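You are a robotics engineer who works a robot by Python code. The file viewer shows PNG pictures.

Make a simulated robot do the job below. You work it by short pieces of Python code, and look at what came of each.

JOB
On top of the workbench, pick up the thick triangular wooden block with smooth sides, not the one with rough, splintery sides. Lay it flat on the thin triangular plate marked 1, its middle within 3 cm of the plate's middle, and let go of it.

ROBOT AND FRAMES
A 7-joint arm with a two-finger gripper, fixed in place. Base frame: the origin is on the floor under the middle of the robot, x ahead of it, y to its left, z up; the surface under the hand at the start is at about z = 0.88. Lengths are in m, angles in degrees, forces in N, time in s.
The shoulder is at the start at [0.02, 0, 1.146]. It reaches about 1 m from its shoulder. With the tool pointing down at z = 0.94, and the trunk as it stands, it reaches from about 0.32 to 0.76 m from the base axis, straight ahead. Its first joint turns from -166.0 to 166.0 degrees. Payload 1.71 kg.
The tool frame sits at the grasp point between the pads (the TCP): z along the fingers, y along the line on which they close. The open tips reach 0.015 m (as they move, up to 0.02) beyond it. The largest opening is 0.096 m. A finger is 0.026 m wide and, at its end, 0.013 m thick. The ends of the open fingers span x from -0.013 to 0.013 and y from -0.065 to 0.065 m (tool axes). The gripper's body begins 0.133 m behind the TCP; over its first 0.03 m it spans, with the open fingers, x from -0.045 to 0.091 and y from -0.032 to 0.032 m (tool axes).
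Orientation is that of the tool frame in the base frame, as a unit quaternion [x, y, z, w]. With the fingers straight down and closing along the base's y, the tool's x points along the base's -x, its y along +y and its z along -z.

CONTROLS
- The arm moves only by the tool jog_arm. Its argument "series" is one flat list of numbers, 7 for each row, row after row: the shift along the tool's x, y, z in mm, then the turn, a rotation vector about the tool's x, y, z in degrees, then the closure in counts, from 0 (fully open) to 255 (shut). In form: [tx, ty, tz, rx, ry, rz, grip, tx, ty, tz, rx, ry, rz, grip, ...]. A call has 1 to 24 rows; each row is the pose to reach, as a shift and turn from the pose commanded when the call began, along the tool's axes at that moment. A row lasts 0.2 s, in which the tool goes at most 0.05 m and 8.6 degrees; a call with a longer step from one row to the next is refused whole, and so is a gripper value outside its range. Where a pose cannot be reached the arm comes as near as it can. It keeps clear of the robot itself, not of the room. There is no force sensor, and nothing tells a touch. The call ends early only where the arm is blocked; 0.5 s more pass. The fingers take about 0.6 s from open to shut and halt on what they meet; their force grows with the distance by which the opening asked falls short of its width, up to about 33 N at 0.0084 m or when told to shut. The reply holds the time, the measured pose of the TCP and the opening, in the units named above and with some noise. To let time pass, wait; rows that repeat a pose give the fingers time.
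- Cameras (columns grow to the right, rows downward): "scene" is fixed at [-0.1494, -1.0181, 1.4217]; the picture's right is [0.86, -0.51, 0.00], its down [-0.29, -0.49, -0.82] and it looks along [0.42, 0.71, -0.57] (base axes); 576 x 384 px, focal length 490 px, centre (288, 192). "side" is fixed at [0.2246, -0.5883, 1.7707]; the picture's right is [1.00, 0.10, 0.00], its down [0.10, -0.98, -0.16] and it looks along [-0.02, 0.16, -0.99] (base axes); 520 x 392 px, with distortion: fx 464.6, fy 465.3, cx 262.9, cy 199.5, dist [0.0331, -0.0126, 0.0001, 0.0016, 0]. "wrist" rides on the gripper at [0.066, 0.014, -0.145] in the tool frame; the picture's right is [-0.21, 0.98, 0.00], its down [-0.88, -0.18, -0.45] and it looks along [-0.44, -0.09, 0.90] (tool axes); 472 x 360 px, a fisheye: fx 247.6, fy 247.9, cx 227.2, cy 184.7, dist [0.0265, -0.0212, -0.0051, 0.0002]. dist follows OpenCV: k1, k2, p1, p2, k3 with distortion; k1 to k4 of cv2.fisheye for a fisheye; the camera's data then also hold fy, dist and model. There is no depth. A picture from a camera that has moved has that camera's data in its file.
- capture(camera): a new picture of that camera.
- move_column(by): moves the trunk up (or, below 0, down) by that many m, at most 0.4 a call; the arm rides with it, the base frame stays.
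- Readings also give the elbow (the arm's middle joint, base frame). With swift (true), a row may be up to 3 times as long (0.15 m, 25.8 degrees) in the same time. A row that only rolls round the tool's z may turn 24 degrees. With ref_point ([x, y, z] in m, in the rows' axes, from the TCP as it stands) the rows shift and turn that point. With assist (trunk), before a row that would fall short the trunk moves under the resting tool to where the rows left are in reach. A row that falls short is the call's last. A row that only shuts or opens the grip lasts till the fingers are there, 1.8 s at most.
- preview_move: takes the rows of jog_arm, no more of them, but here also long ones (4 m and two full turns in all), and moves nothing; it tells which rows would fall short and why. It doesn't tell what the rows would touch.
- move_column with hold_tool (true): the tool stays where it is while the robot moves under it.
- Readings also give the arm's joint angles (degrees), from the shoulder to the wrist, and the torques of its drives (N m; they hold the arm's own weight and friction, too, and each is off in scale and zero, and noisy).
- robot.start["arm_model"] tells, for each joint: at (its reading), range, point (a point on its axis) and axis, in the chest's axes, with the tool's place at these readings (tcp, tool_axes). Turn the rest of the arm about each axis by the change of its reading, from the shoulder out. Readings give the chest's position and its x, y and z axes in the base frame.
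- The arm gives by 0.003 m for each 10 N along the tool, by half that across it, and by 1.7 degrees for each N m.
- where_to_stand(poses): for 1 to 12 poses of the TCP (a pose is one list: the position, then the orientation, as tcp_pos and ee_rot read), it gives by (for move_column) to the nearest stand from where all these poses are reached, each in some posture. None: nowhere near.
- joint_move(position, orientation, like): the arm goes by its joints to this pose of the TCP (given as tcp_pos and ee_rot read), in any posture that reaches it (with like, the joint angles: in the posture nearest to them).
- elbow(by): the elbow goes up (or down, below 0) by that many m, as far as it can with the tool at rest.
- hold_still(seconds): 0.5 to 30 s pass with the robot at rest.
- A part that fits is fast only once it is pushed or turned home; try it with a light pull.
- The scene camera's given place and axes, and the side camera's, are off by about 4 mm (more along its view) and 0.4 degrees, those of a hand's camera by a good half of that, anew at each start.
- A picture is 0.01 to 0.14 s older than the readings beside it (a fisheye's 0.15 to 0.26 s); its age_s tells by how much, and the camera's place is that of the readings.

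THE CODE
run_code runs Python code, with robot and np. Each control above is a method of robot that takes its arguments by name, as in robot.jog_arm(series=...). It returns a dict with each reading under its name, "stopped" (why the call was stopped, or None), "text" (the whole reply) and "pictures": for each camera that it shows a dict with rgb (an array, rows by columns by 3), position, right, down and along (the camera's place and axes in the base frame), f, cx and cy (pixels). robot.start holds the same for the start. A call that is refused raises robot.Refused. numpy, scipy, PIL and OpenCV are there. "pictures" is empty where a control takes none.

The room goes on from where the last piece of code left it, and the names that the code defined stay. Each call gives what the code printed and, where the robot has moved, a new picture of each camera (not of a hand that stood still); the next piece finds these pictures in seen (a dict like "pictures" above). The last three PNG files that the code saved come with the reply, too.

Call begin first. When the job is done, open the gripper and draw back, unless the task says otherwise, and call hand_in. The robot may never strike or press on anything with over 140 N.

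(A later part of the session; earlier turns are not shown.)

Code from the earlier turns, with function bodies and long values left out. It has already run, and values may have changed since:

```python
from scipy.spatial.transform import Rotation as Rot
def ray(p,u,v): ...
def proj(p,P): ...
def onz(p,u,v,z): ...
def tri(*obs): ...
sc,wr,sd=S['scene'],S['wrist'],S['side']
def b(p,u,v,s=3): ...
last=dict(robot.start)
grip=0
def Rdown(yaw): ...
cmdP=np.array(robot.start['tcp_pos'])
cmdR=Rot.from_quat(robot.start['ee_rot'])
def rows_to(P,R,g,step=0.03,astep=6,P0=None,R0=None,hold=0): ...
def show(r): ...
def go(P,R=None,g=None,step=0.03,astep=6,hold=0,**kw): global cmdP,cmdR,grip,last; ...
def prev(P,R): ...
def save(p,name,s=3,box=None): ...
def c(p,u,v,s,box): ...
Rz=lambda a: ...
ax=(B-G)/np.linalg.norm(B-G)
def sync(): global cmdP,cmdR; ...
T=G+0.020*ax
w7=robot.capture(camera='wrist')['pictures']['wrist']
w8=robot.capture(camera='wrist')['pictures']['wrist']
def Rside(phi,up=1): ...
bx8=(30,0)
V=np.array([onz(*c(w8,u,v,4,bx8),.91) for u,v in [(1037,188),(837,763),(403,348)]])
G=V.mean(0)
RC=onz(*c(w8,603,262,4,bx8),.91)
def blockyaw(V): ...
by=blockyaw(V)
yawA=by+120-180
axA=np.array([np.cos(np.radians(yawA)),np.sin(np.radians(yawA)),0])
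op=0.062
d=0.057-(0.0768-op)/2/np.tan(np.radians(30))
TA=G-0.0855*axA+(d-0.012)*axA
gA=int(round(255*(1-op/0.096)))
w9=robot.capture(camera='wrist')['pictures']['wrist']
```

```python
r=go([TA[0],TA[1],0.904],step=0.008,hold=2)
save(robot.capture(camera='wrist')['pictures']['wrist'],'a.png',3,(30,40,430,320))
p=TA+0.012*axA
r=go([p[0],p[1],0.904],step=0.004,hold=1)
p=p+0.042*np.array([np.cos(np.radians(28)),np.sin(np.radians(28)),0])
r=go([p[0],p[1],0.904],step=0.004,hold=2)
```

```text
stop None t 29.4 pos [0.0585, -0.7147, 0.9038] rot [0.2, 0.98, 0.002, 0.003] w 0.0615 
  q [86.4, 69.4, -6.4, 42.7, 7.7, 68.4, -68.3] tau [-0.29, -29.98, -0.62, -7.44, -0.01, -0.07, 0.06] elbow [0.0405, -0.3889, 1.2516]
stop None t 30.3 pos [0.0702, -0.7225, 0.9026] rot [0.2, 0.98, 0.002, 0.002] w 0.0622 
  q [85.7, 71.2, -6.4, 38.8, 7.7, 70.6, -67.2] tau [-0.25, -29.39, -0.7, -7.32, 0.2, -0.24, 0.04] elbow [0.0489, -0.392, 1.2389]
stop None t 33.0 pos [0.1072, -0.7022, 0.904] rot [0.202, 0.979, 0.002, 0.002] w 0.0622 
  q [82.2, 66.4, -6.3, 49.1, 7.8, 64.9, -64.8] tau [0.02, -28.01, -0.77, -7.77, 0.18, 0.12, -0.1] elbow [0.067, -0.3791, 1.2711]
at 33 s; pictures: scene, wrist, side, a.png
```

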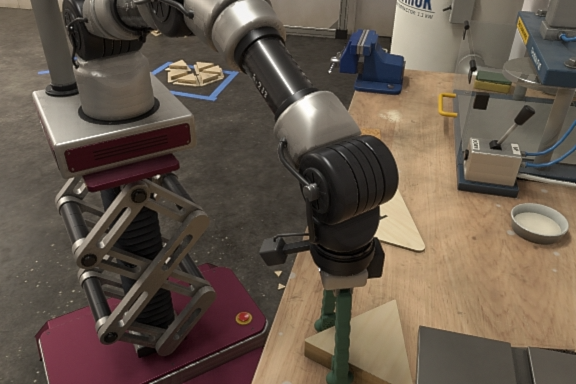

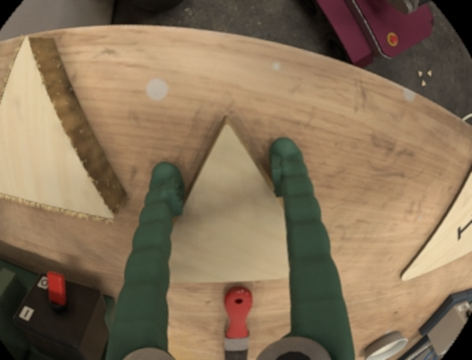

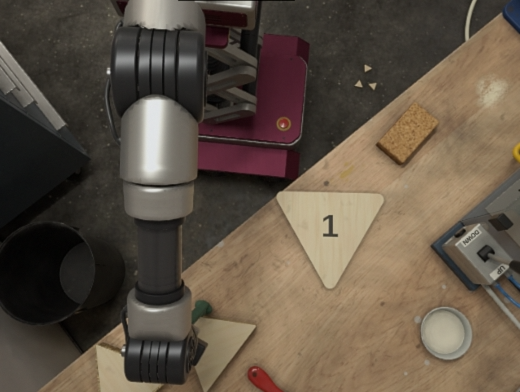

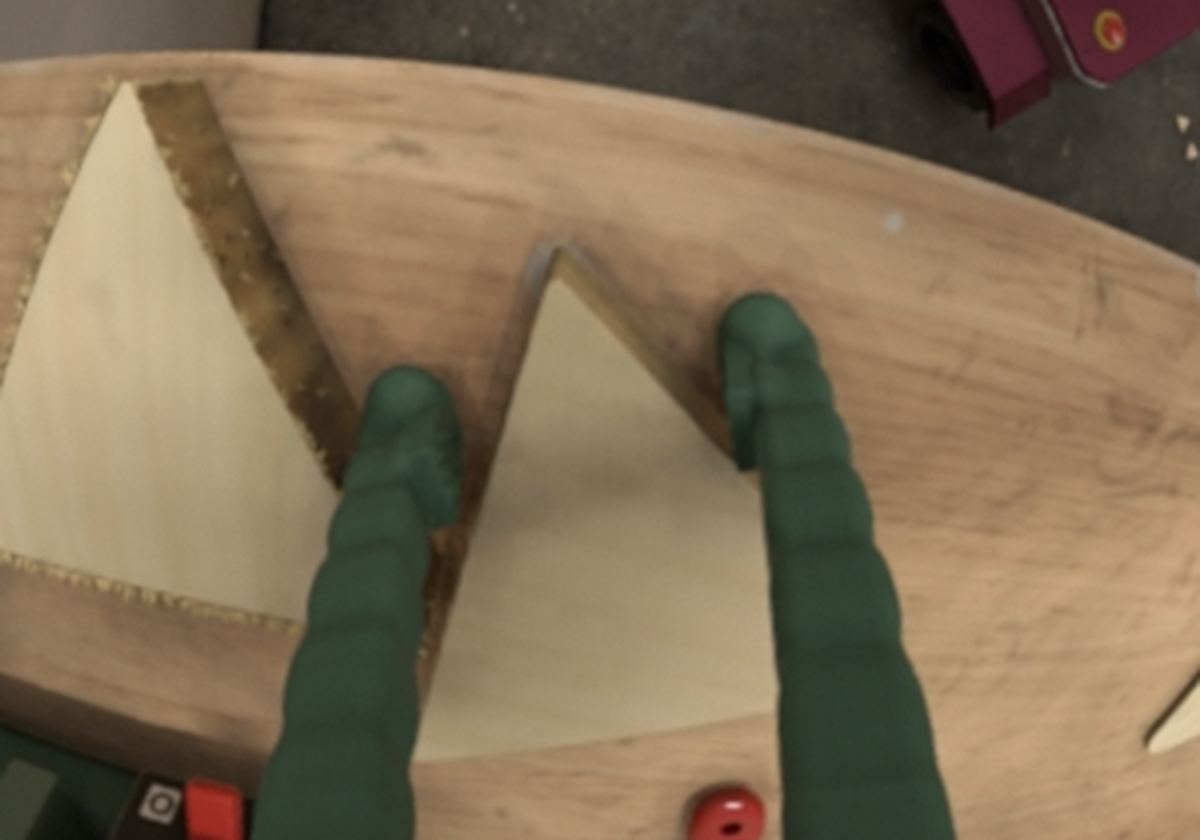

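```python
p=cmdP-0.006*axA
r=go(p,step=0.004)
r=go([p[0],p[1],0.98],step=0.015)
r=go([0.14,-0.755,0.98],Rdown(-92),g=48,step=0.015,hold=3)
w10=robot.capture(camera='wrist')['pictures']['wrist']
save(w10,'a.png',4,(30,40,430,320))
```

```text
stop None t 33.7 pos [0.1012, -0.699, 0.903] rot [0.201, 0.98, 0.002, 0.003] w 0.0617 
  q [82.6, 65.9, -6.3, 50.4, 7.8, 64.2, -65.4] tau [0.09, -28.54, -1.0, -7.85, 0.04, -0.05, -0.01] elbow [0.0663, -0.3795, 1.2759]
stop None t 35.3 pos [0.1023, -0.6994, 0.9812] rot [0.201, 0.979, 0.003, 0.002] w 0.0617 
  q [82.7, 61.2, -6.6, 46.9, 7.3, 72.3, -64.8] tau [0.32, -28.29, -1.19, -8.3, -0.01, 0.15, 0.02] elbow [0.0621, -0.3666, 1.3066]
stop None t 37.1 pos [0.1251, -0.7317, 0.979] rot [0.525, 0.851, 0.003, -0.002] w 0.0774 
  q [82.3, 77.0, -10.3, 13.3, 11.0, 90.3, -21.3] tau [0.53, -30.4, -0.3, -7.93, 0.08, -0.09, -0.02] elbow [0.0663, -0.3975, 1.2004]
at 37 s; pictures: scene, wrist, side, a.png
```

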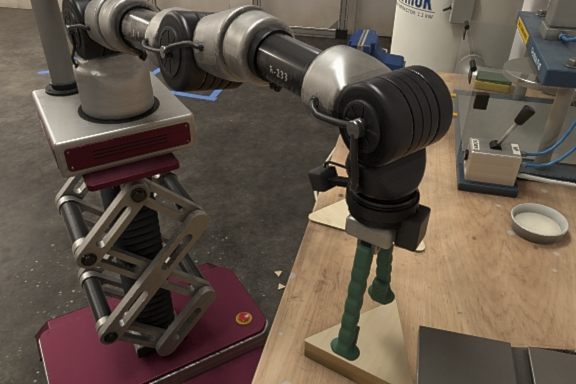

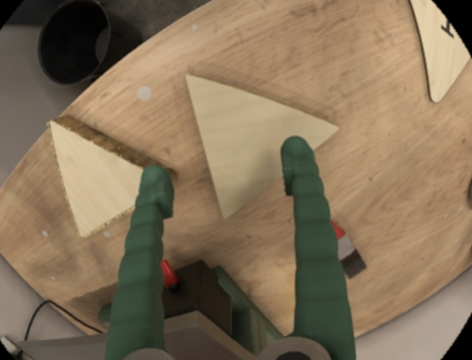

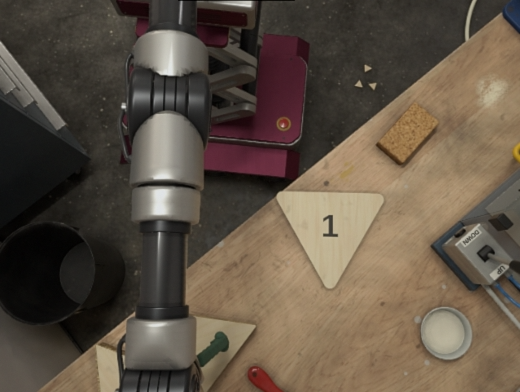

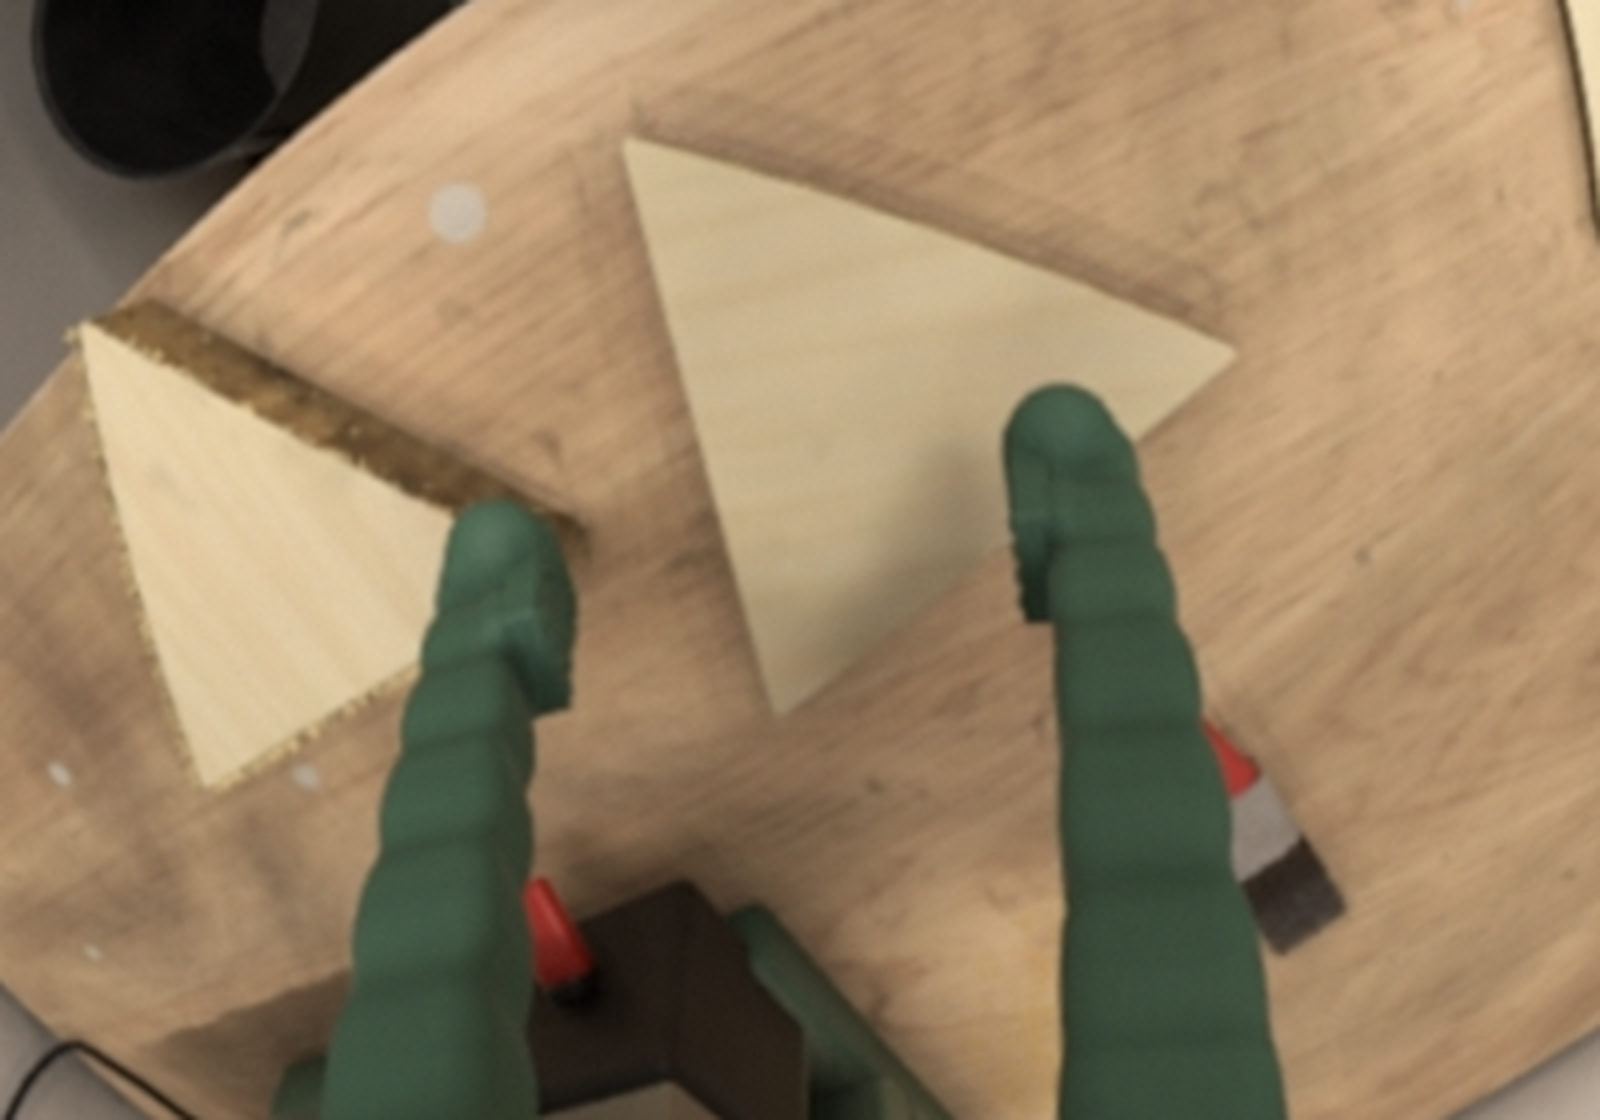

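```python
print(r['text'])
V=np.array([onz(*c(w10,u,v,4,(30,40)),.91) for u,v in [(622,135),(1243,353),(780,720)]]);G=V.mean(0);print(V,G)
by=blockyaw(V);print(by)
yawC=by-120
axC=np.array([np.cos(np.radians(yawC)),np.sin(np.radians(yawC)),0])  # G -> C
op=0.074;gC=int(round(255*(1-op/0.096)))
d=0.057-(0.0768-op)/2/np.tan(np.radians(30))
TC=G+(0.0855-d+0.012)*axC;print(TC)
def lean(R,a):return R*Rot.from_euler('y',a,degrees=True)
RC_=lean(Rdown(yawC),-12);print(RC_.as_matrix())
sync()
prev([TC[0],TC[1],0.96],RC_);prev([TC[0],TC[1],0.904],RC_)
```

```text
time_s: 37.1
tcp_pos: [0.1251, -0.7317, 0.979]
ee_rot: [0.525, 0.851, 0.003, -0.002]
gripper_width: 0.0774
joint angles: [82.3, 77.0, -10.3, 13.3, 11.0, 90.3, -21.3]
joint torques: [0.53, -30.4, -0.3, -7.93, 0.08, -0.09, -0.02]
elbow: [0.0663, -0.3975, 1.2004]
out of reach, approached as far as the arm can: row 8 (row 8: the arm is stretched; short by 0.007 m and 6.0 degrees)
joints allow a turn about the tool's z of: [190.0, -150.0]
trunk travel left (down, up): [-0.225, 0.161]
chest position: [0.0189, 0.0006, 1.1465]
chest axes: [[0.9999, 0.0, -0.0163], [0.0, 1.0, -0.0002], [0.0163, 0.0002, 0.9999]]
[[ 0.0737 -0.6752  0.91  ]
 [ 0.2227 -0.6828  0.91  ]
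 [ 0.1423 -0.8072  0.91  ]] [ 0.1462 -0.7217  0.91  ]
27.2176240559576
[ 0.1441 -0.7646  0.91  ]
[[ 0.0475  0.9988 -0.0101]
 [ 0.977  -0.0485 -0.2077]
 [-0.2079  0.     -0.9781]]
every row is in reach
every row is in reach
at 37 s; pictures: scene, wrist, side
```

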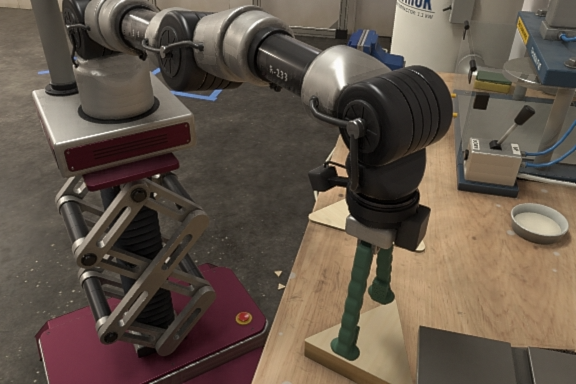

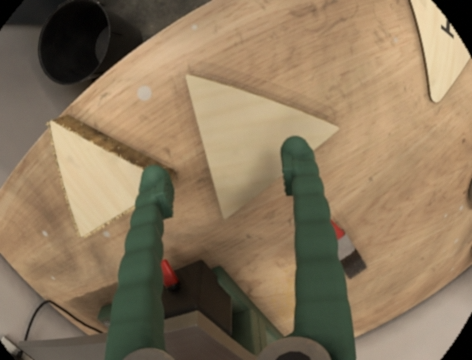

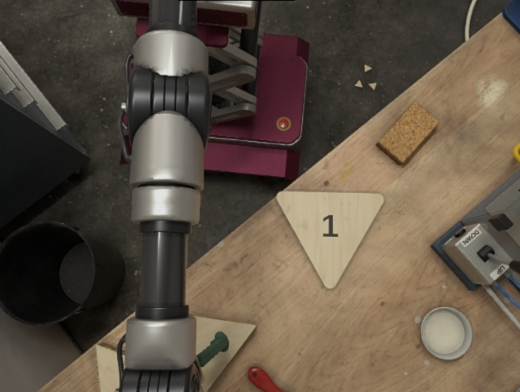

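```python
def go(P,R=None,g=None,step=0.03,astep=6,hold=0,**kw):
    global cmdP,cmdR,last,grip
    R=cmdR if R is None else R; g=grip if g is None else g
    rows=rows_to(P,R,g,step,astep,hold=hold)
    assert len(rows)<=24,len(rows)
    r=robot.jog_arm(series=[float(x) for row in rows for x in row],**kw)
    last=r;grip=g;show(r)
    if r['stopped'] or 'out of reach' in r['text'] or np.linalg.norm(np.array(r['tcp_pos'])-P)>0.008:
        print(r['text']);sync();raise RuntimeError('move fell short')
    cmdP=np.array(P,float);cmdR=R
    return r
op=0.068;gC=int(round(255*(1-op/0.096)))
d=0.057-(0.0768-op)/2/np.tan(np.radians(30))
TC=G+(0.0855-d+0.011)*axC+np.array([0.001,0,0]);print(TC)
r=go([TC[0],TC[1],0.975],RC_,g=gC,step=0.015,astep=4,hold=2)
sync()
r=go([TC[0],TC[1],0.94],RC_,g=gC,step=0.01,hold=3)
w11=robot.capture(camera='wrist')['pictures']['wrist']
save(w11,'a.png',4,(30,20,430,300))
```

```text
[ 0.1449 -0.7688  0.91  ]
stop None t 39.2 pos [0.1427, -0.769, 0.9758] rot [0.72, 0.686, -0.075, 0.074] w 0.0674 
  q [77.0, 67.4, -16.7, 36.0, 15.6, 65.8, 5.9] tau [0.26, -29.89, -1.72, -7.73, 0.02, -0.37, -0.05] elbow [0.0957, -0.3767, 1.2645]
stop None t 40.6 pos [0.1457, -0.7669, 0.939] rot [0.72, 0.686, -0.075, 0.074] w 0.0674 
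  q [76.4, 68.8, -16.3, 39.3, 15.8, 61.2, 5.7] tau [-0.25, -29.58, -1.93, -8.06, 0.01, -0.2, -0.07] elbow [0.1017, -0.3796, 1.2544]
at 41 s; pictures: scene, wrist, side, a.png
```

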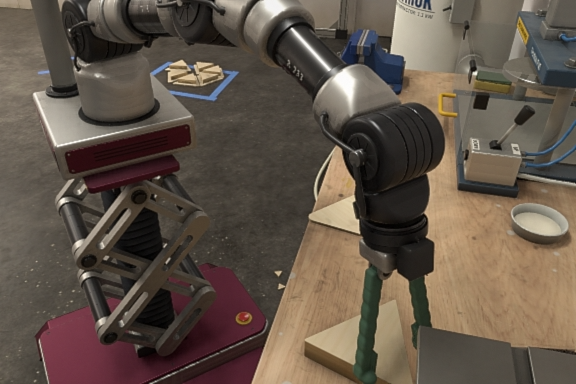

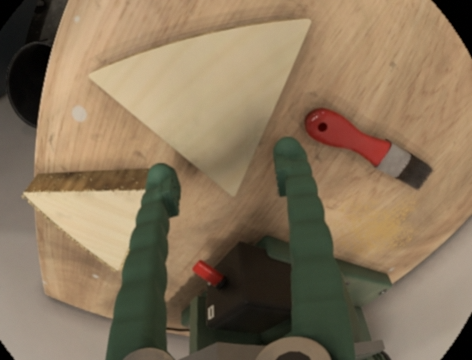

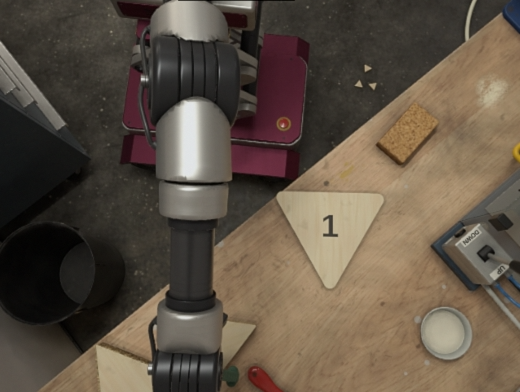

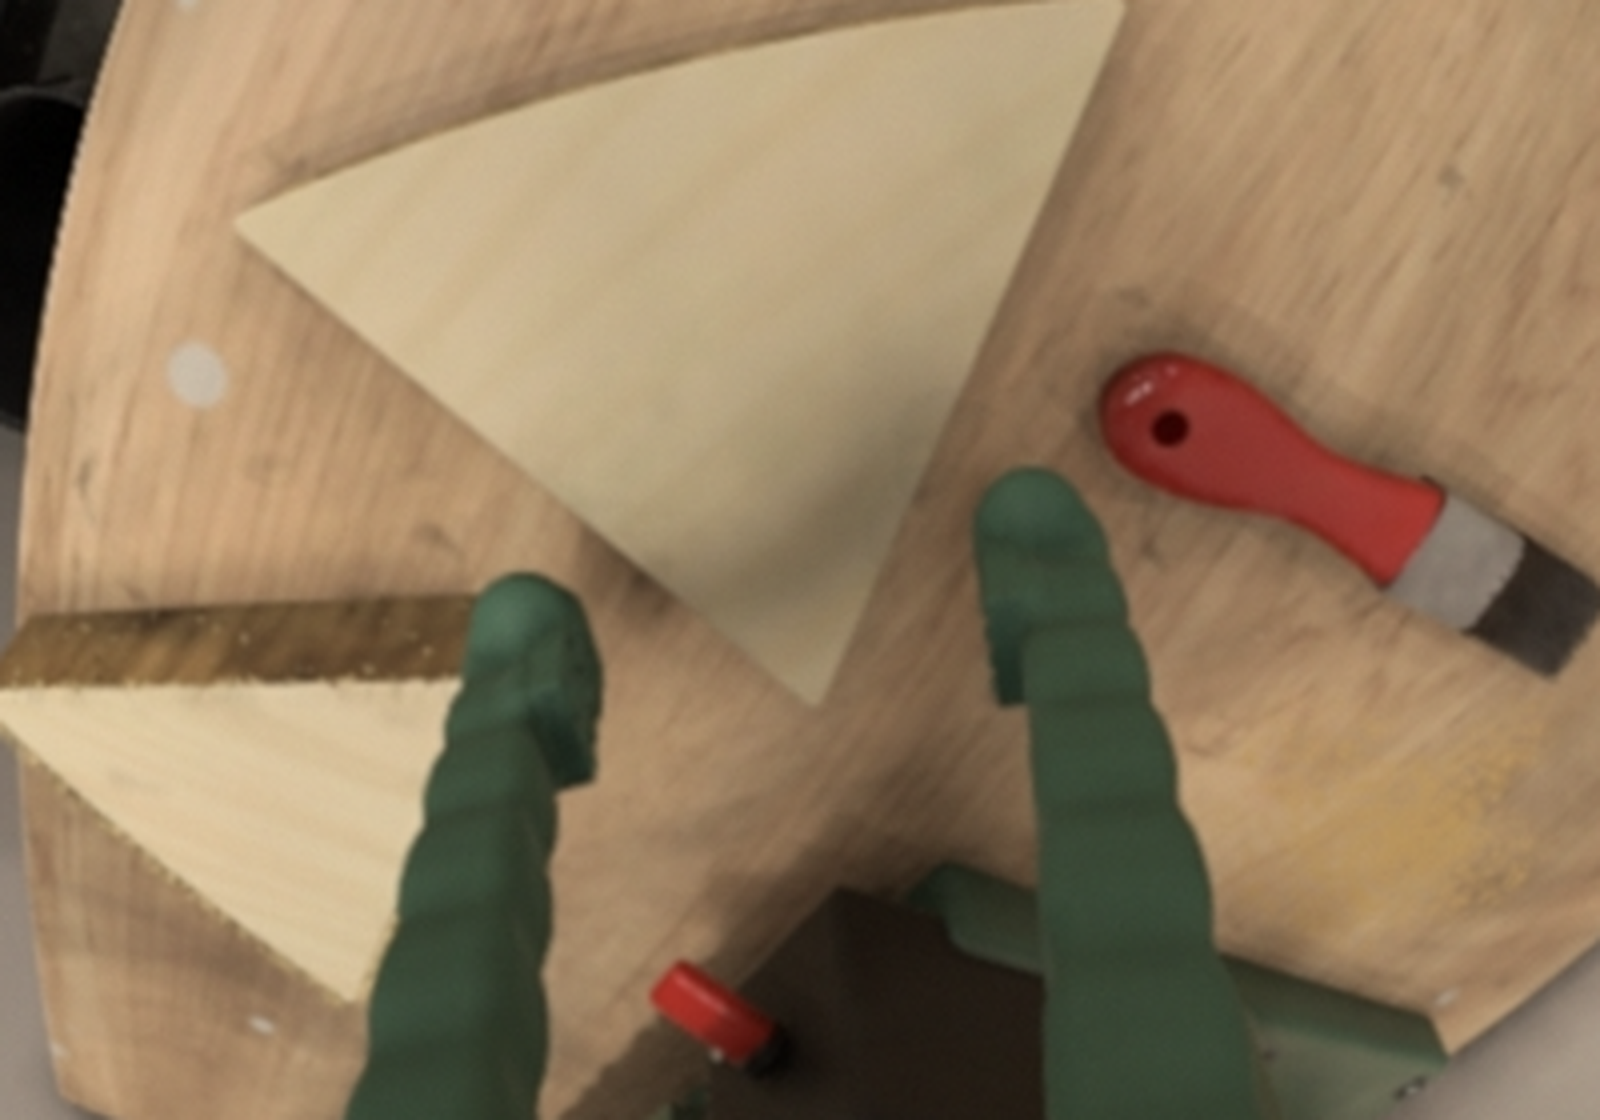

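```python
print(np.array([onz(*c(w11,u,v,4,(30,20)),.91) for u,v in [(230,222),(1128,0),(816,712)]]))
print('edge',[onz(*c(w11,u,v,4,(30,20)),.88) for u,v in [(122,0),(48,280),(18,580)]])
r=go([TC[0],TC[1],0.905],step=0.008,hold=2)
save(robot.capture(camera='wrist')['pictures']['wrist'],'a.png',3,(30,20,430,300))
p=TC-0.022*axC
r=go([p[0],p[1],0.905],step=0.005)
dv=np.array([np.cos(np.radians(100)),np.sin(np.radians(100)),0])
p=p+0.055*dv
r=go([p[0],p[1],0.905],step=0.005,hold=2)
w12=robot.capture(camera='wrist')['pictures']['wrist']
save(w12,'b.png',4,(30,0,430,280))
```

```text
[[ 0.0749 -0.6787  0.91  ]
 [ 0.2218 -0.6848  0.91  ]
 [ 0.1431 -0.8088  0.91  ]]
edge [array([ 0.0534, -0.6258,  0.88  ]), array([ 0.0084, -0.671 ,  0.88  ]), array([-0.0524, -0.7338,  0.88  ])]
stop None t 42.1 pos [0.1467, -0.7674, 0.9053] rot [0.722, 0.684, -0.076, 0.074] w 0.0674 
  q [76.3, 71.4, -16.1, 39.6, 16.0, 58.4, 6.1] tau [-0.19, -29.96, -2.44, -7.79, 0.0, -0.35, -0.03] elbow [0.1024, -0.3855, 1.2362]
stop None t 43.4 pos [0.1479, -0.7458, 0.905] rot [0.722, 0.684, -0.076, 0.075] w 0.0678 
  q [74.7, 66.1, -15.7, 51.5, 16.1, 52.0, 4.8] tau [0.48, -27.79, -2.17, -7.15, -0.05, 0.12, -0.02] elbow [0.1105, -0.3701, 1.2723]
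stop None t 46.4 pos [0.1382, -0.6906, 0.9054] rot [0.722, 0.684, -0.077, 0.074] w 0.0678 
  q [72.2, 57.3, -16.5, 71.9, 18.6, 41.0, 0.5] tau [-0.69, -27.2, -1.94, -6.8, 0.12, 0.0, -0.07] elbow [0.1166, -0.3463, 1.3308]
at 46 s; pictures: scene, wrist, side, a.png, b.png
```

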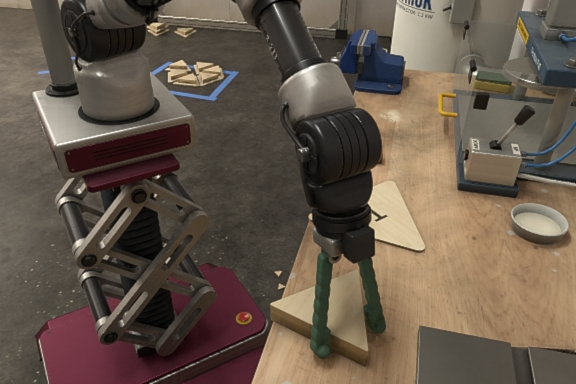

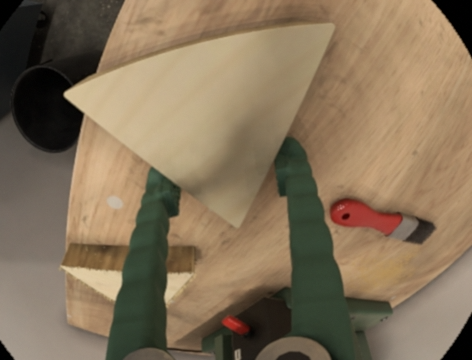

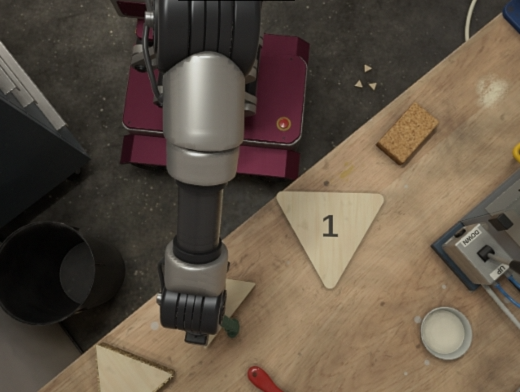

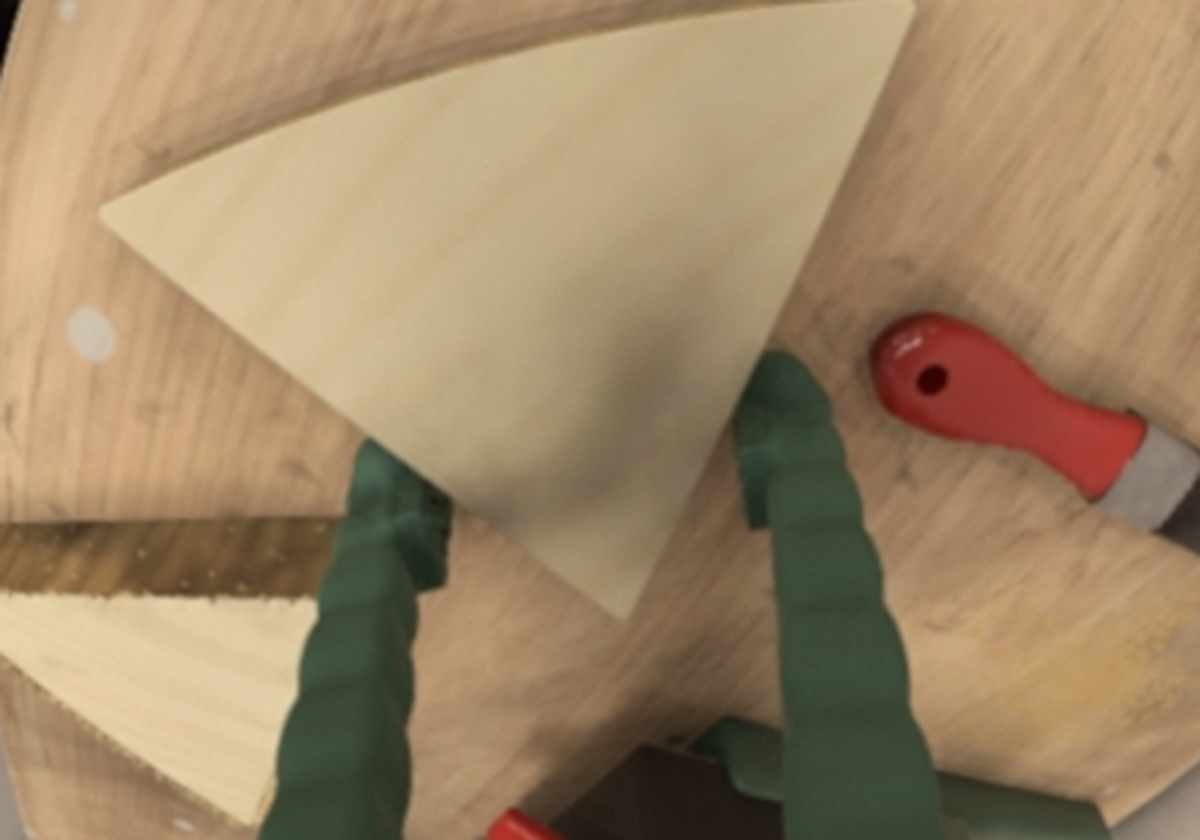

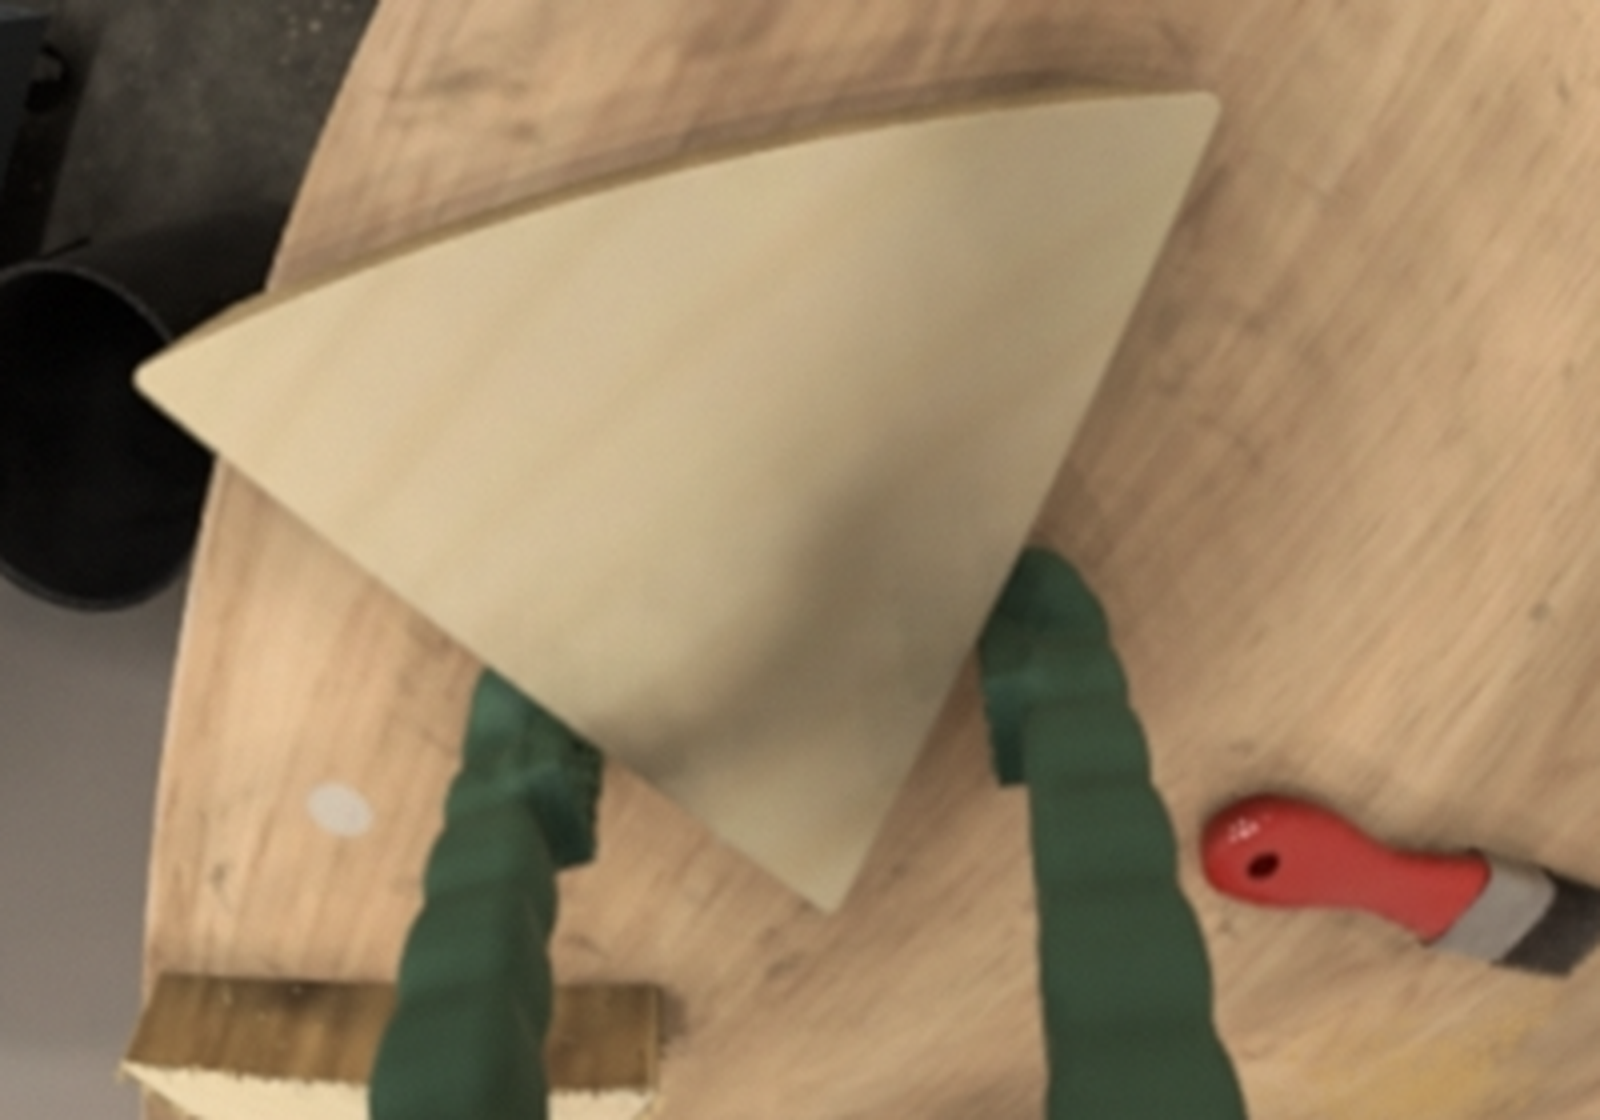

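```python
V=np.array([onz(*c(w12,u,v,4,(30,0)),.91) for u,v in [(125,378),(1225,92),(833,917)]]);G=V.mean(0);print(V,G,blockyaw(V))
E=np.array([onz(*c(w12,u,v,4,(30,0)),.88) for u,v in [(380,0),(310,165),(272,275),(212,480),(175,680),(150,900)]])
n_out=np.array([-1,1,0])/2**.5
print(E,E@n_out,'G',G@n_out,'A',V[0]@n_out)
AM=robot.start['arm_model']
q0=np.array(AM['at']);pts=np.array(AM['point']);axs=np.array(AM['axis']);rng=np.array(AM['range'])
CH=np.array(robot.start['chest axes']).T
def fk(q,dz=0):
    R=np.eye(3);t=np.zeros(3);J=[]
    for i in range(7):
        J.append(R@pts[i]+t)
        Ri=Rot.from_rotvec(axs[i]/np.linalg.norm(axs[i])*np.radians(q[i]-q0[i])).as_matrix()
        t=t+R@(pts[i]-Ri@pts[i]);R=R@Ri
    c0=np.array(robot.start['chest position'])+[0,0,dz]
    return CH@(R@np.array(AM['tcp'])+t)+c0,CH@R@np.array(AM['tool_axes']).T,np.array(J)@CH.T+c0
print(fk(last['joint angles'])[0],last['tcp_pos'])
from scipy.optimize import least_squares
def ik(P,R,qs,dz=0,wreg=1e-4):
    Rm=R.as_matrix()
    def f(q):
        p,Rr,_=fk(q,dz)
        return np.r_[p-P,0.3*Rot.from_matrix(Rr@Rm.T).as_rotvec(),wreg*np.radians(q-qs)]
    s=least_squares(f,np.clip(qs,rng[:,0]+1,rng[:,1]-1),bounds=(rng[:,0],rng[:,1]),max_nfev=80)
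    return s.x,np.linalg.norm(s.fun[:6])
for dz in (0,0.1):
  for up in (1,-1):
    for phi in (-20,-33):
        for P in ([0.07,-0.575,0.895],[0.225,-0.43,0.90]):
            R=Rside(phi,up)
            q,e=ik(np.array(P),R,np.array([100,50,0,110,-90*1,90,0.]),dz)
            q2,e2=ik(np.array(P),R,np.array([100,50,0,110,90,-90,0.]),dz)
            for qq,ee in((q,e),(q2,e2)):
                J=fk(qq,dz)[2]
                print(dz,up,phi,P,qq.round(0),round(ee,4),'el',J[3].round(2),'wr',J[5].round(2))
```

```text
[[ 0.0645 -0.6021  0.91  ]
 [ 0.2144 -0.6084  0.91  ]
 [ 0.1341 -0.7342  0.91  ]] [ 0.1377 -0.6482  0.91  ] 27.607921368176815
[[ 0.1103 -0.5661  0.88  ]
 [ 0.0908 -0.5859  0.88  ]
 [ 0.0774 -0.5997  0.88  ]
 [ 0.049  -0.6279  0.88  ]
 [ 0.0153 -0.6627  0.88  ]
 [-0.0386 -0.7174  0.88  ]] [-0.4783 -0.4786 -0.4788 -0.4786 -0.4794 -0.48  ] G -0.5557143996121814 A -0.47135264460340826
[ 0.1237 -0.692   0.9083] [0.1382, -0.6906, 0.9054]
0 1 -20 [0.07, -0.575, 0.895] [  61.  118.  -84.   83. -158.  115.  -10.] 0.1244 el [ 0.16 -0.33  0.95] wr [-0.1  -0.53  0.89]
0 1 -20 [0.07, -0.575, 0.895] [ 131.   80.   28.   90. -113.  -67.  110.] 0.0 el [-0.23 -0.31  1.18] wr [-0.17 -0.49  0.9 ]
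0 1 -20 [0.225, -0.43, 0.9] [  12.  118.  -60.  130. -142.  115.   -3.] 0.1011 el [ 0.35 -0.1   0.94] wr [ 0.08 -0.3   0.9 ]
0 1 -20 [0.225, -0.43, 0.9] [ 93.  72.  -3. 123. -75. -97.  76.] 0.0 el [-0.   -0.39  1.24] wr [-0.02 -0.34  0.9 ]
0 1 -33 [0.07, -0.575, 0.895] [  50.  118.  -76.  104. -153.  115.   -7.] 0.0806 el [ 0.22 -0.29  0.95] wr [-0.08 -0.44  0.89]
0 1 -33 [0.07, -0.575, 0.895] [126.  75.  19. 102. -89. -71.  93.] 0.0 el [-0.21 -0.33  1.21] wr [-0.15 -0.43  0.9 ]
0 1 -33 [0.225, -0.43, 0.9] [  12.  118.  -56.  134. -138.  115.   -2.] 0.0482 el [ 0.35 -0.1   0.94] wr [ 0.06 -0.27  0.9 ]
0 1 -33 [0.225, -0.43, 0.9] [  93.   74.    1.  131.  -62. -102.   68.] 0.0 el [ 0.   -0.4   1.22] wr [ 0.01 -0.29  0.9 ]
0 -1 -20 [0.07, -0.575, 0.895] [ 145.   91.   50.   90. -138.  -50.  -56.] 0.0 el [-0.29 -0.25  1.11] wr [-0.17 -0.49  0.89]
0 -1 -20 [0.07, -0.575, 0.895] [  61.  118.  -84.   83.   22. -115.  -10.] 0.1244 el [ 0.16 -0.33  0.95] wr [-0.1  -0.53  0.89]
0 -1 -20 [0.225, -0.43, 0.9] [ 156.  111.   61.  123. -147.  -11.  -68.] 0.0 el [-0.3  -0.18  0.98] wr [-0.02 -0.34  0.9 ]
0 -1 -20 [0.225, -0.43, 0.9] [  12.  118.  -60.  130.   38. -115.   -3.] 0.1011 el [ 0.35 -0.1   0.94] wr [ 0.08 -0.3   0.9 ]
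0 -1 -33 [0.07, -0.575, 0.895] [ 157.  103.   63.  102. -145.  -27.  -58.] 0.0 el [-0.32 -0.18  1.04] wr [-0.15 -0.43  0.89]
0 -1 -33 [0.07, -0.575, 0.895] [  50.  118.  -76.  104.   27. -115.   -7.] 0.0806 el [ 0.22 -0.29  0.95] wr [-0.08 -0.44  0.89]
0 -1 -33 [0.225, -0.43, 0.9] [  13.  118.  -54.  131. -138.  115.  172.] 0.0533 el [ 0.35 -0.11  0.94] wr [ 0.06 -0.27  0.88]
0 -1 -33 [0.225, -0.43, 0.9] [  12.  118.  -56.  134.   42. -115.   -2.] 0.0482 el [ 0.35 -0.1   0.94] wr [ 0.06 -0.27  0.9 ]
0.1 1 -20 [0.07, -0.575, 0.895] [  61.  118.  -70.   81. -164.  115.  -24.] 0.1145 el [ 0.16 -0.32  1.05] wr [-0.09 -0.5   0.9 ]
0.1 1 -20 [0.07, -0.575, 0.895] [ 127.   92.   22.   77. -112.  -73.  108.] 0.0 el [-0.21 -0.33  1.19] wr [-0.17 -0.49  0.9 ]
0.1 1 -20 [0.225, -0.43, 0.9] [  17.  118.  -52.  118. -149.  115.  -20.] 0.1006 el [ 0.34 -0.13  1.04] wr [ 0.07 -0.31  0.92]
0.1 1 -20 [0.225, -0.43, 0.9] [  84.   87.  -12.  111.  -68. -108.   78.] 0.0 el [ 0.06 -0.4   1.23] wr [-0.02 -0.34  0.9 ]
0.1 1 -33 [0.07, -0.575, 0.895] [  58.  118.  -65.   90. -164.  115.  -26.] 0.0691 el [ 0.18 -0.31  1.04] wr [-0.1  -0.45  0.9 ]
0.1 1 -33 [0.07, -0.575, 0.895] [ 102.   88.  -12.   89.  -68. -100.   97.] 0.0 el [-0.07 -0.39  1.22] wr [-0.15 -0.43  0.9 ]
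0.1 1 -33 [0.225, -0.43, 0.9] [  17.  118.  -46.  121. -142.  115.  -19.] 0.0508 el [ 0.34 -0.13  1.03] wr [ 0.06 -0.27  0.91]
0.1 1 -33 [0.225, -0.43, 0.9] [  88.   88.   -3.  118.  -59. -107.   70.] 0.0 el [ 0.03 -0.4   1.22] wr [ 0.01 -0.29  0.9 ]
0.1 -1 -20 [0.07, -0.575, 0.895] [ 142.  103.   49.   76. -145.  -55.  -56.] 0.0 el [-0.27 -0.26  1.13] wr [-0.17 -0.49  0.89]
0.1 -1 -20 [0.07, -0.575, 0.895] [  91.   95.  -31.   76.  -61. -115.  -70.] 0.0 el [-0.01 -0.4   1.18] wr [-0.17 -0.49  0.89]
0.1 -1 -20 [0.225, -0.43, 0.9] [ 153.  115.   51.  111. -143.  -23.  -79.] 0.0 el [-0.28 -0.19  1.05] wr [-0.02 -0.34  0.9 ]
0.1 -1 -20 [0.225, -0.43, 0.9] [  17.  118.  -52.  118.   31. -115.  -20.] 0.1006 el [ 0.34 -0.13  1.04] wr [ 0.07 -0.31  0.92]
0.1 -1 -33 [0.07, -0.575, 0.895] [ 150.  106.   51.   89. -134.  -40.  -71.] 0.0 el [-0.29 -0.22  1.11] wr [-0.15 -0.43  0.89]
0.1 -1 -33 [0.07, -0.575, 0.895] [  59.  118.  -65.   88.   14. -115.  -27.] 0.0687 el [ 0.17 -0.32  1.04] wr [-0.1  -0.46  0.89]
0.1 -1 -33 [0.225, -0.43, 0.9] [  17.  118.  -46.  121. -142.  115.  161.] 0.0509 el [ 0.34 -0.13  1.03] wr [ 0.06 -0.27  0.91]
0.1 -1 -33 [0.225, -0.43, 0.9] [  17.  118.  -46.  121.   38. -115.  -19.] 0.0509 el [ 0.34 -0.13  1.03] wr [ 0.06 -0.27  0.91]
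at 46 s; pictures: none, as the robot has not moved
```

```python
dv=np.array([np.cos(np.radians(108)),np.sin(np.radians(108)),0])
L=(0.0772-0.030)/(dv@n_out);print(L)
p=cmdP+L*dv
r=go(p,step=0.004,hold=2)
r=go(cmdP+0.008*axC,step=0.004,hold=1)
r=go([cmdP[0],cmdP[1],1.0],step=0.012,hold=3)
w13=robot.capture(camera='wrist')['pictures']['wrist']
save(w13,'b.png',4,(30,0,430,280))
```

```text
0.05297379841634184
stop None t 49.6 pos [0.1225, -0.641, 0.9043] rot [0.722, 0.684, -0.076, 0.074] w 0.0678 
  q [72.3, 50.9, -15.2, 86.4, 19.1, 32.9, -2.6] tau [-0.29, -23.61, -2.21, -6.32, 0.0, 0.03, 0.06] elbow [0.1126, -0.3222, 1.3723]
stop None t 50.6 pos [0.1226, -0.6494, 0.9031] rot [0.722, 0.684, -0.076, 0.074] w 0.0677 
  q [72.5, 51.8, -15.3, 84.5, 19.0, 34.0, -2.5] tau [-0.09, -25.17, -2.58, -6.59, 0.11, -0.3, 0.06] elbow [0.1131, -0.325, 1.3642]
stop None t 52.8 pos [0.1212, -0.6489, 0.9997] rot [0.722, 0.684, -0.077, 0.074] w 0.0677 
  q [70.8, 44.0, -18.5, 82.1, 16.8, 44.3, -0.8] tau [0.36, -23.27, -2.47, -6.9, 0.05, -0.25, 0.05] elbow [0.1072, -0.2951, 1.4108]
at 53 s; pictures: scene, wrist, side, b.png
```

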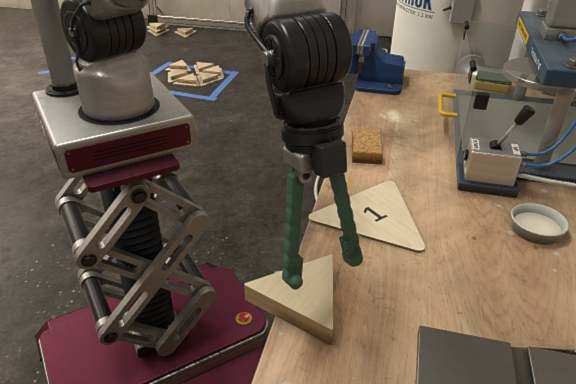

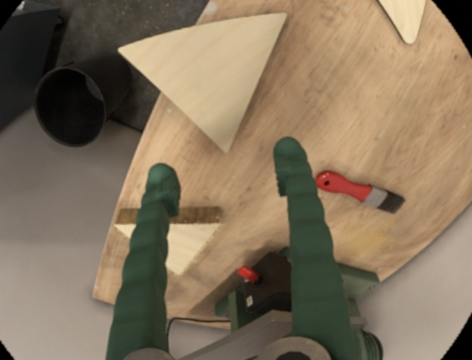

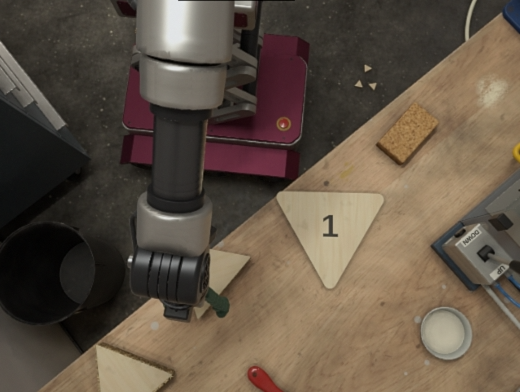

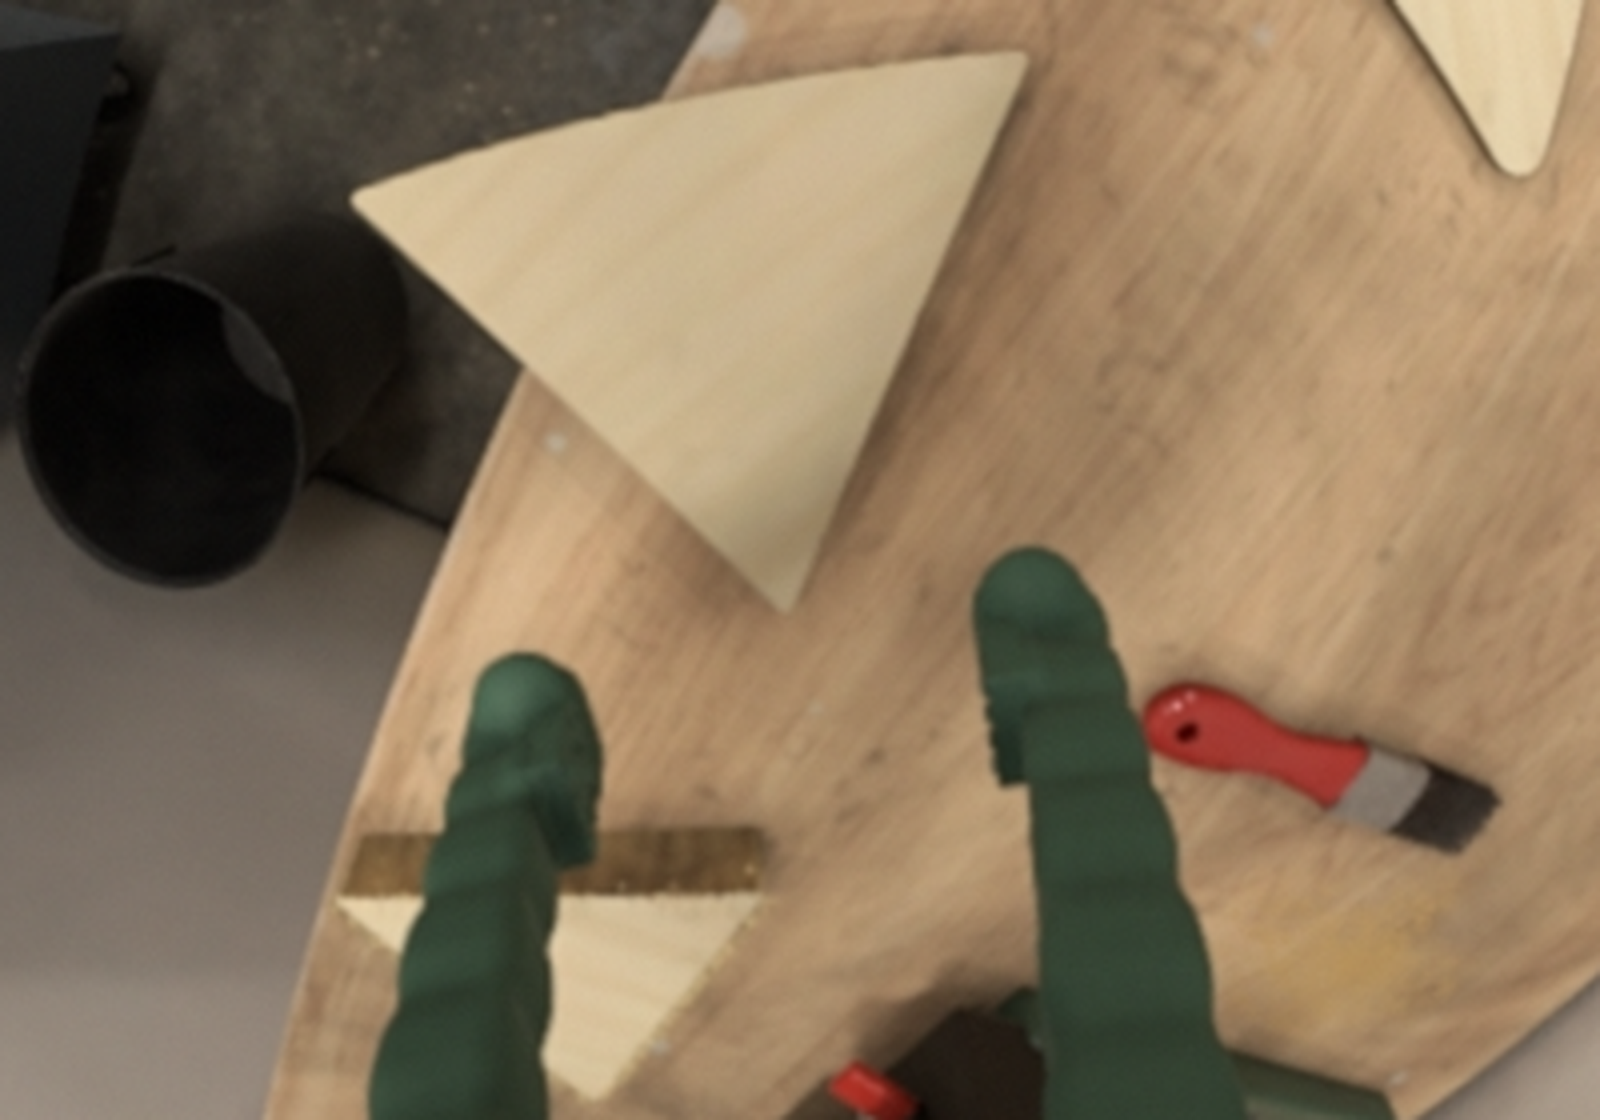

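```python
V=np.array([onz(*c(w13,u,v,4,(30,0)),.91) for u,v in [(345,199),(1032,50),(790,617)]]);G=V.mean(0);print(V,G,blockyaw(V))
E=np.array([onz(*c(w13,u,v,4,(30,0)),.88) for u,v in [(718,0),(667,88),(520,378),(448,530),(395,680)]])
print(E@n_out,'G',G@n_out,'A',V[0]@n_out)
print('wall',onz(*c(w13,320,475,4,(30,0)),0),onz(*c(w13,448,528,4,(30,0)),0))
print('cab',onz(*c(w13,118,35,4,(30,0)),0.08),onz(*b(sd,270,478),0.08))
phi=blockyaw(V)-60
aA=np.array([np.cos(np.radians(phi)),np.sin(np.radians(phi)),0])
Gpick=G.copy();Apick=G-0.0855*aA
Rs=Rside(phi,1)
Phigh=Apick-0.03*aA;Phigh[2]=1.04
print(phi,Phigh)
sync()
prev(Phigh,Rs)
```

```text
[[ 0.0518 -0.5497  0.91  ]
 [ 0.2002 -0.561   0.91  ]
 [ 0.1163 -0.6829  0.91  ]] [ 0.1227 -0.5979  0.91  ] 25.64954277307303
[-0.4768 -0.4771 -0.4775 -0.476  -0.4774] G -0.509534281263685 A -0.4252853684114697
wall [-0.5021 -0.841   0.    ] [-0.37   -0.9682  0.    ]
cab [-0.4718 -0.2261  0.08  ] [-0.4587 -0.2317  0.08  ]
-34.35045722692697 [ 0.0274 -0.5327  1.04  ]
every row is in reach
at 53 s; pictures: scene, wrist, side
```

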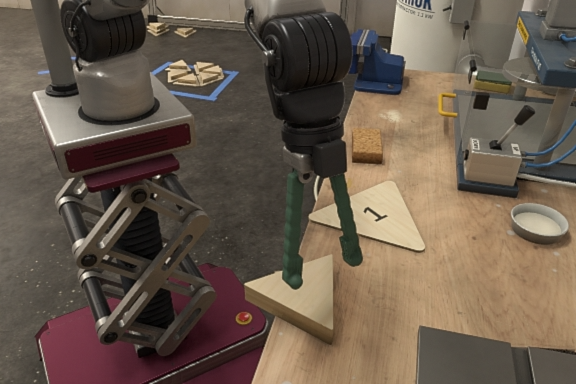

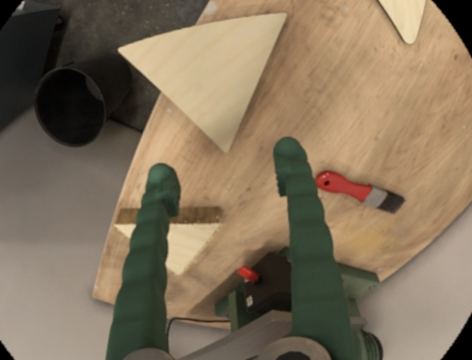

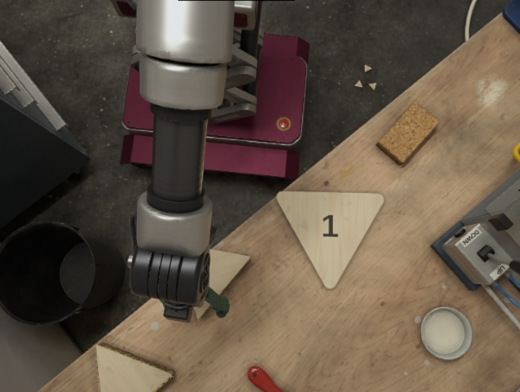

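```python
r=go([cmdP[0],cmdP[1],1.04],step=0.015)
r=go(Phigh,Rs,step=0.015,astep=5,hold=2)
print(r['text'])
```

```text
stop None t 53.9 pos [0.1215, -0.6466, 1.039] rot [0.722, 0.684, -0.077, 0.074] w 0.0677 
  q [70.2, 41.2, -19.6, 80.3, 15.9, 48.9, 0.0] tau [0.0, -23.26, -3.07, -7.87, -0.02, -0.2, 0.07] elbow [0.1052, -0.2798, 1.4269]
stop None t 59.3 pos [0.0283, -0.5327, 1.039] rot [0.625, 0.331, 0.333, 0.624] w 0.0677 
  q [137.5, 55.2, 27.1, 119.5, 89.4, 67.1, -82.1] tau [-0.78, -20.08, 4.28, -2.21, 0.25, 1.21, -0.07] elbow [-0.2247, -0.2513, 1.3471]
time_s: 59.3
tcp_pos: [0.0283, -0.5327, 1.039]
ee_rot: [0.625, 0.331, 0.333, 0.624]
gripper_width: 0.0677
joint angles: [137.5, 55.2, 27.1, 119.5, 89.4, 67.1, -82.1]
joint torques: [-0.78, -20.08, 4.28, -2.21, 0.25, 1.21, -0.07]
elbow: [-0.2247, -0.2513, 1.3471]
joints allow a turn about the tool's z of: [250.0, -90.0]
trunk travel left (down, up): [-0.225, 0.161]
chest position: [-0.0199, -0.0001, 1.1437]
chest axes: [[0.9999, 0.0001, 0.0164], [-0.0001, 1.0, 0.0001], [-0.0164, -0.0001, 0.9999]]
at 59 s; pictures: scene, wrist, side
```

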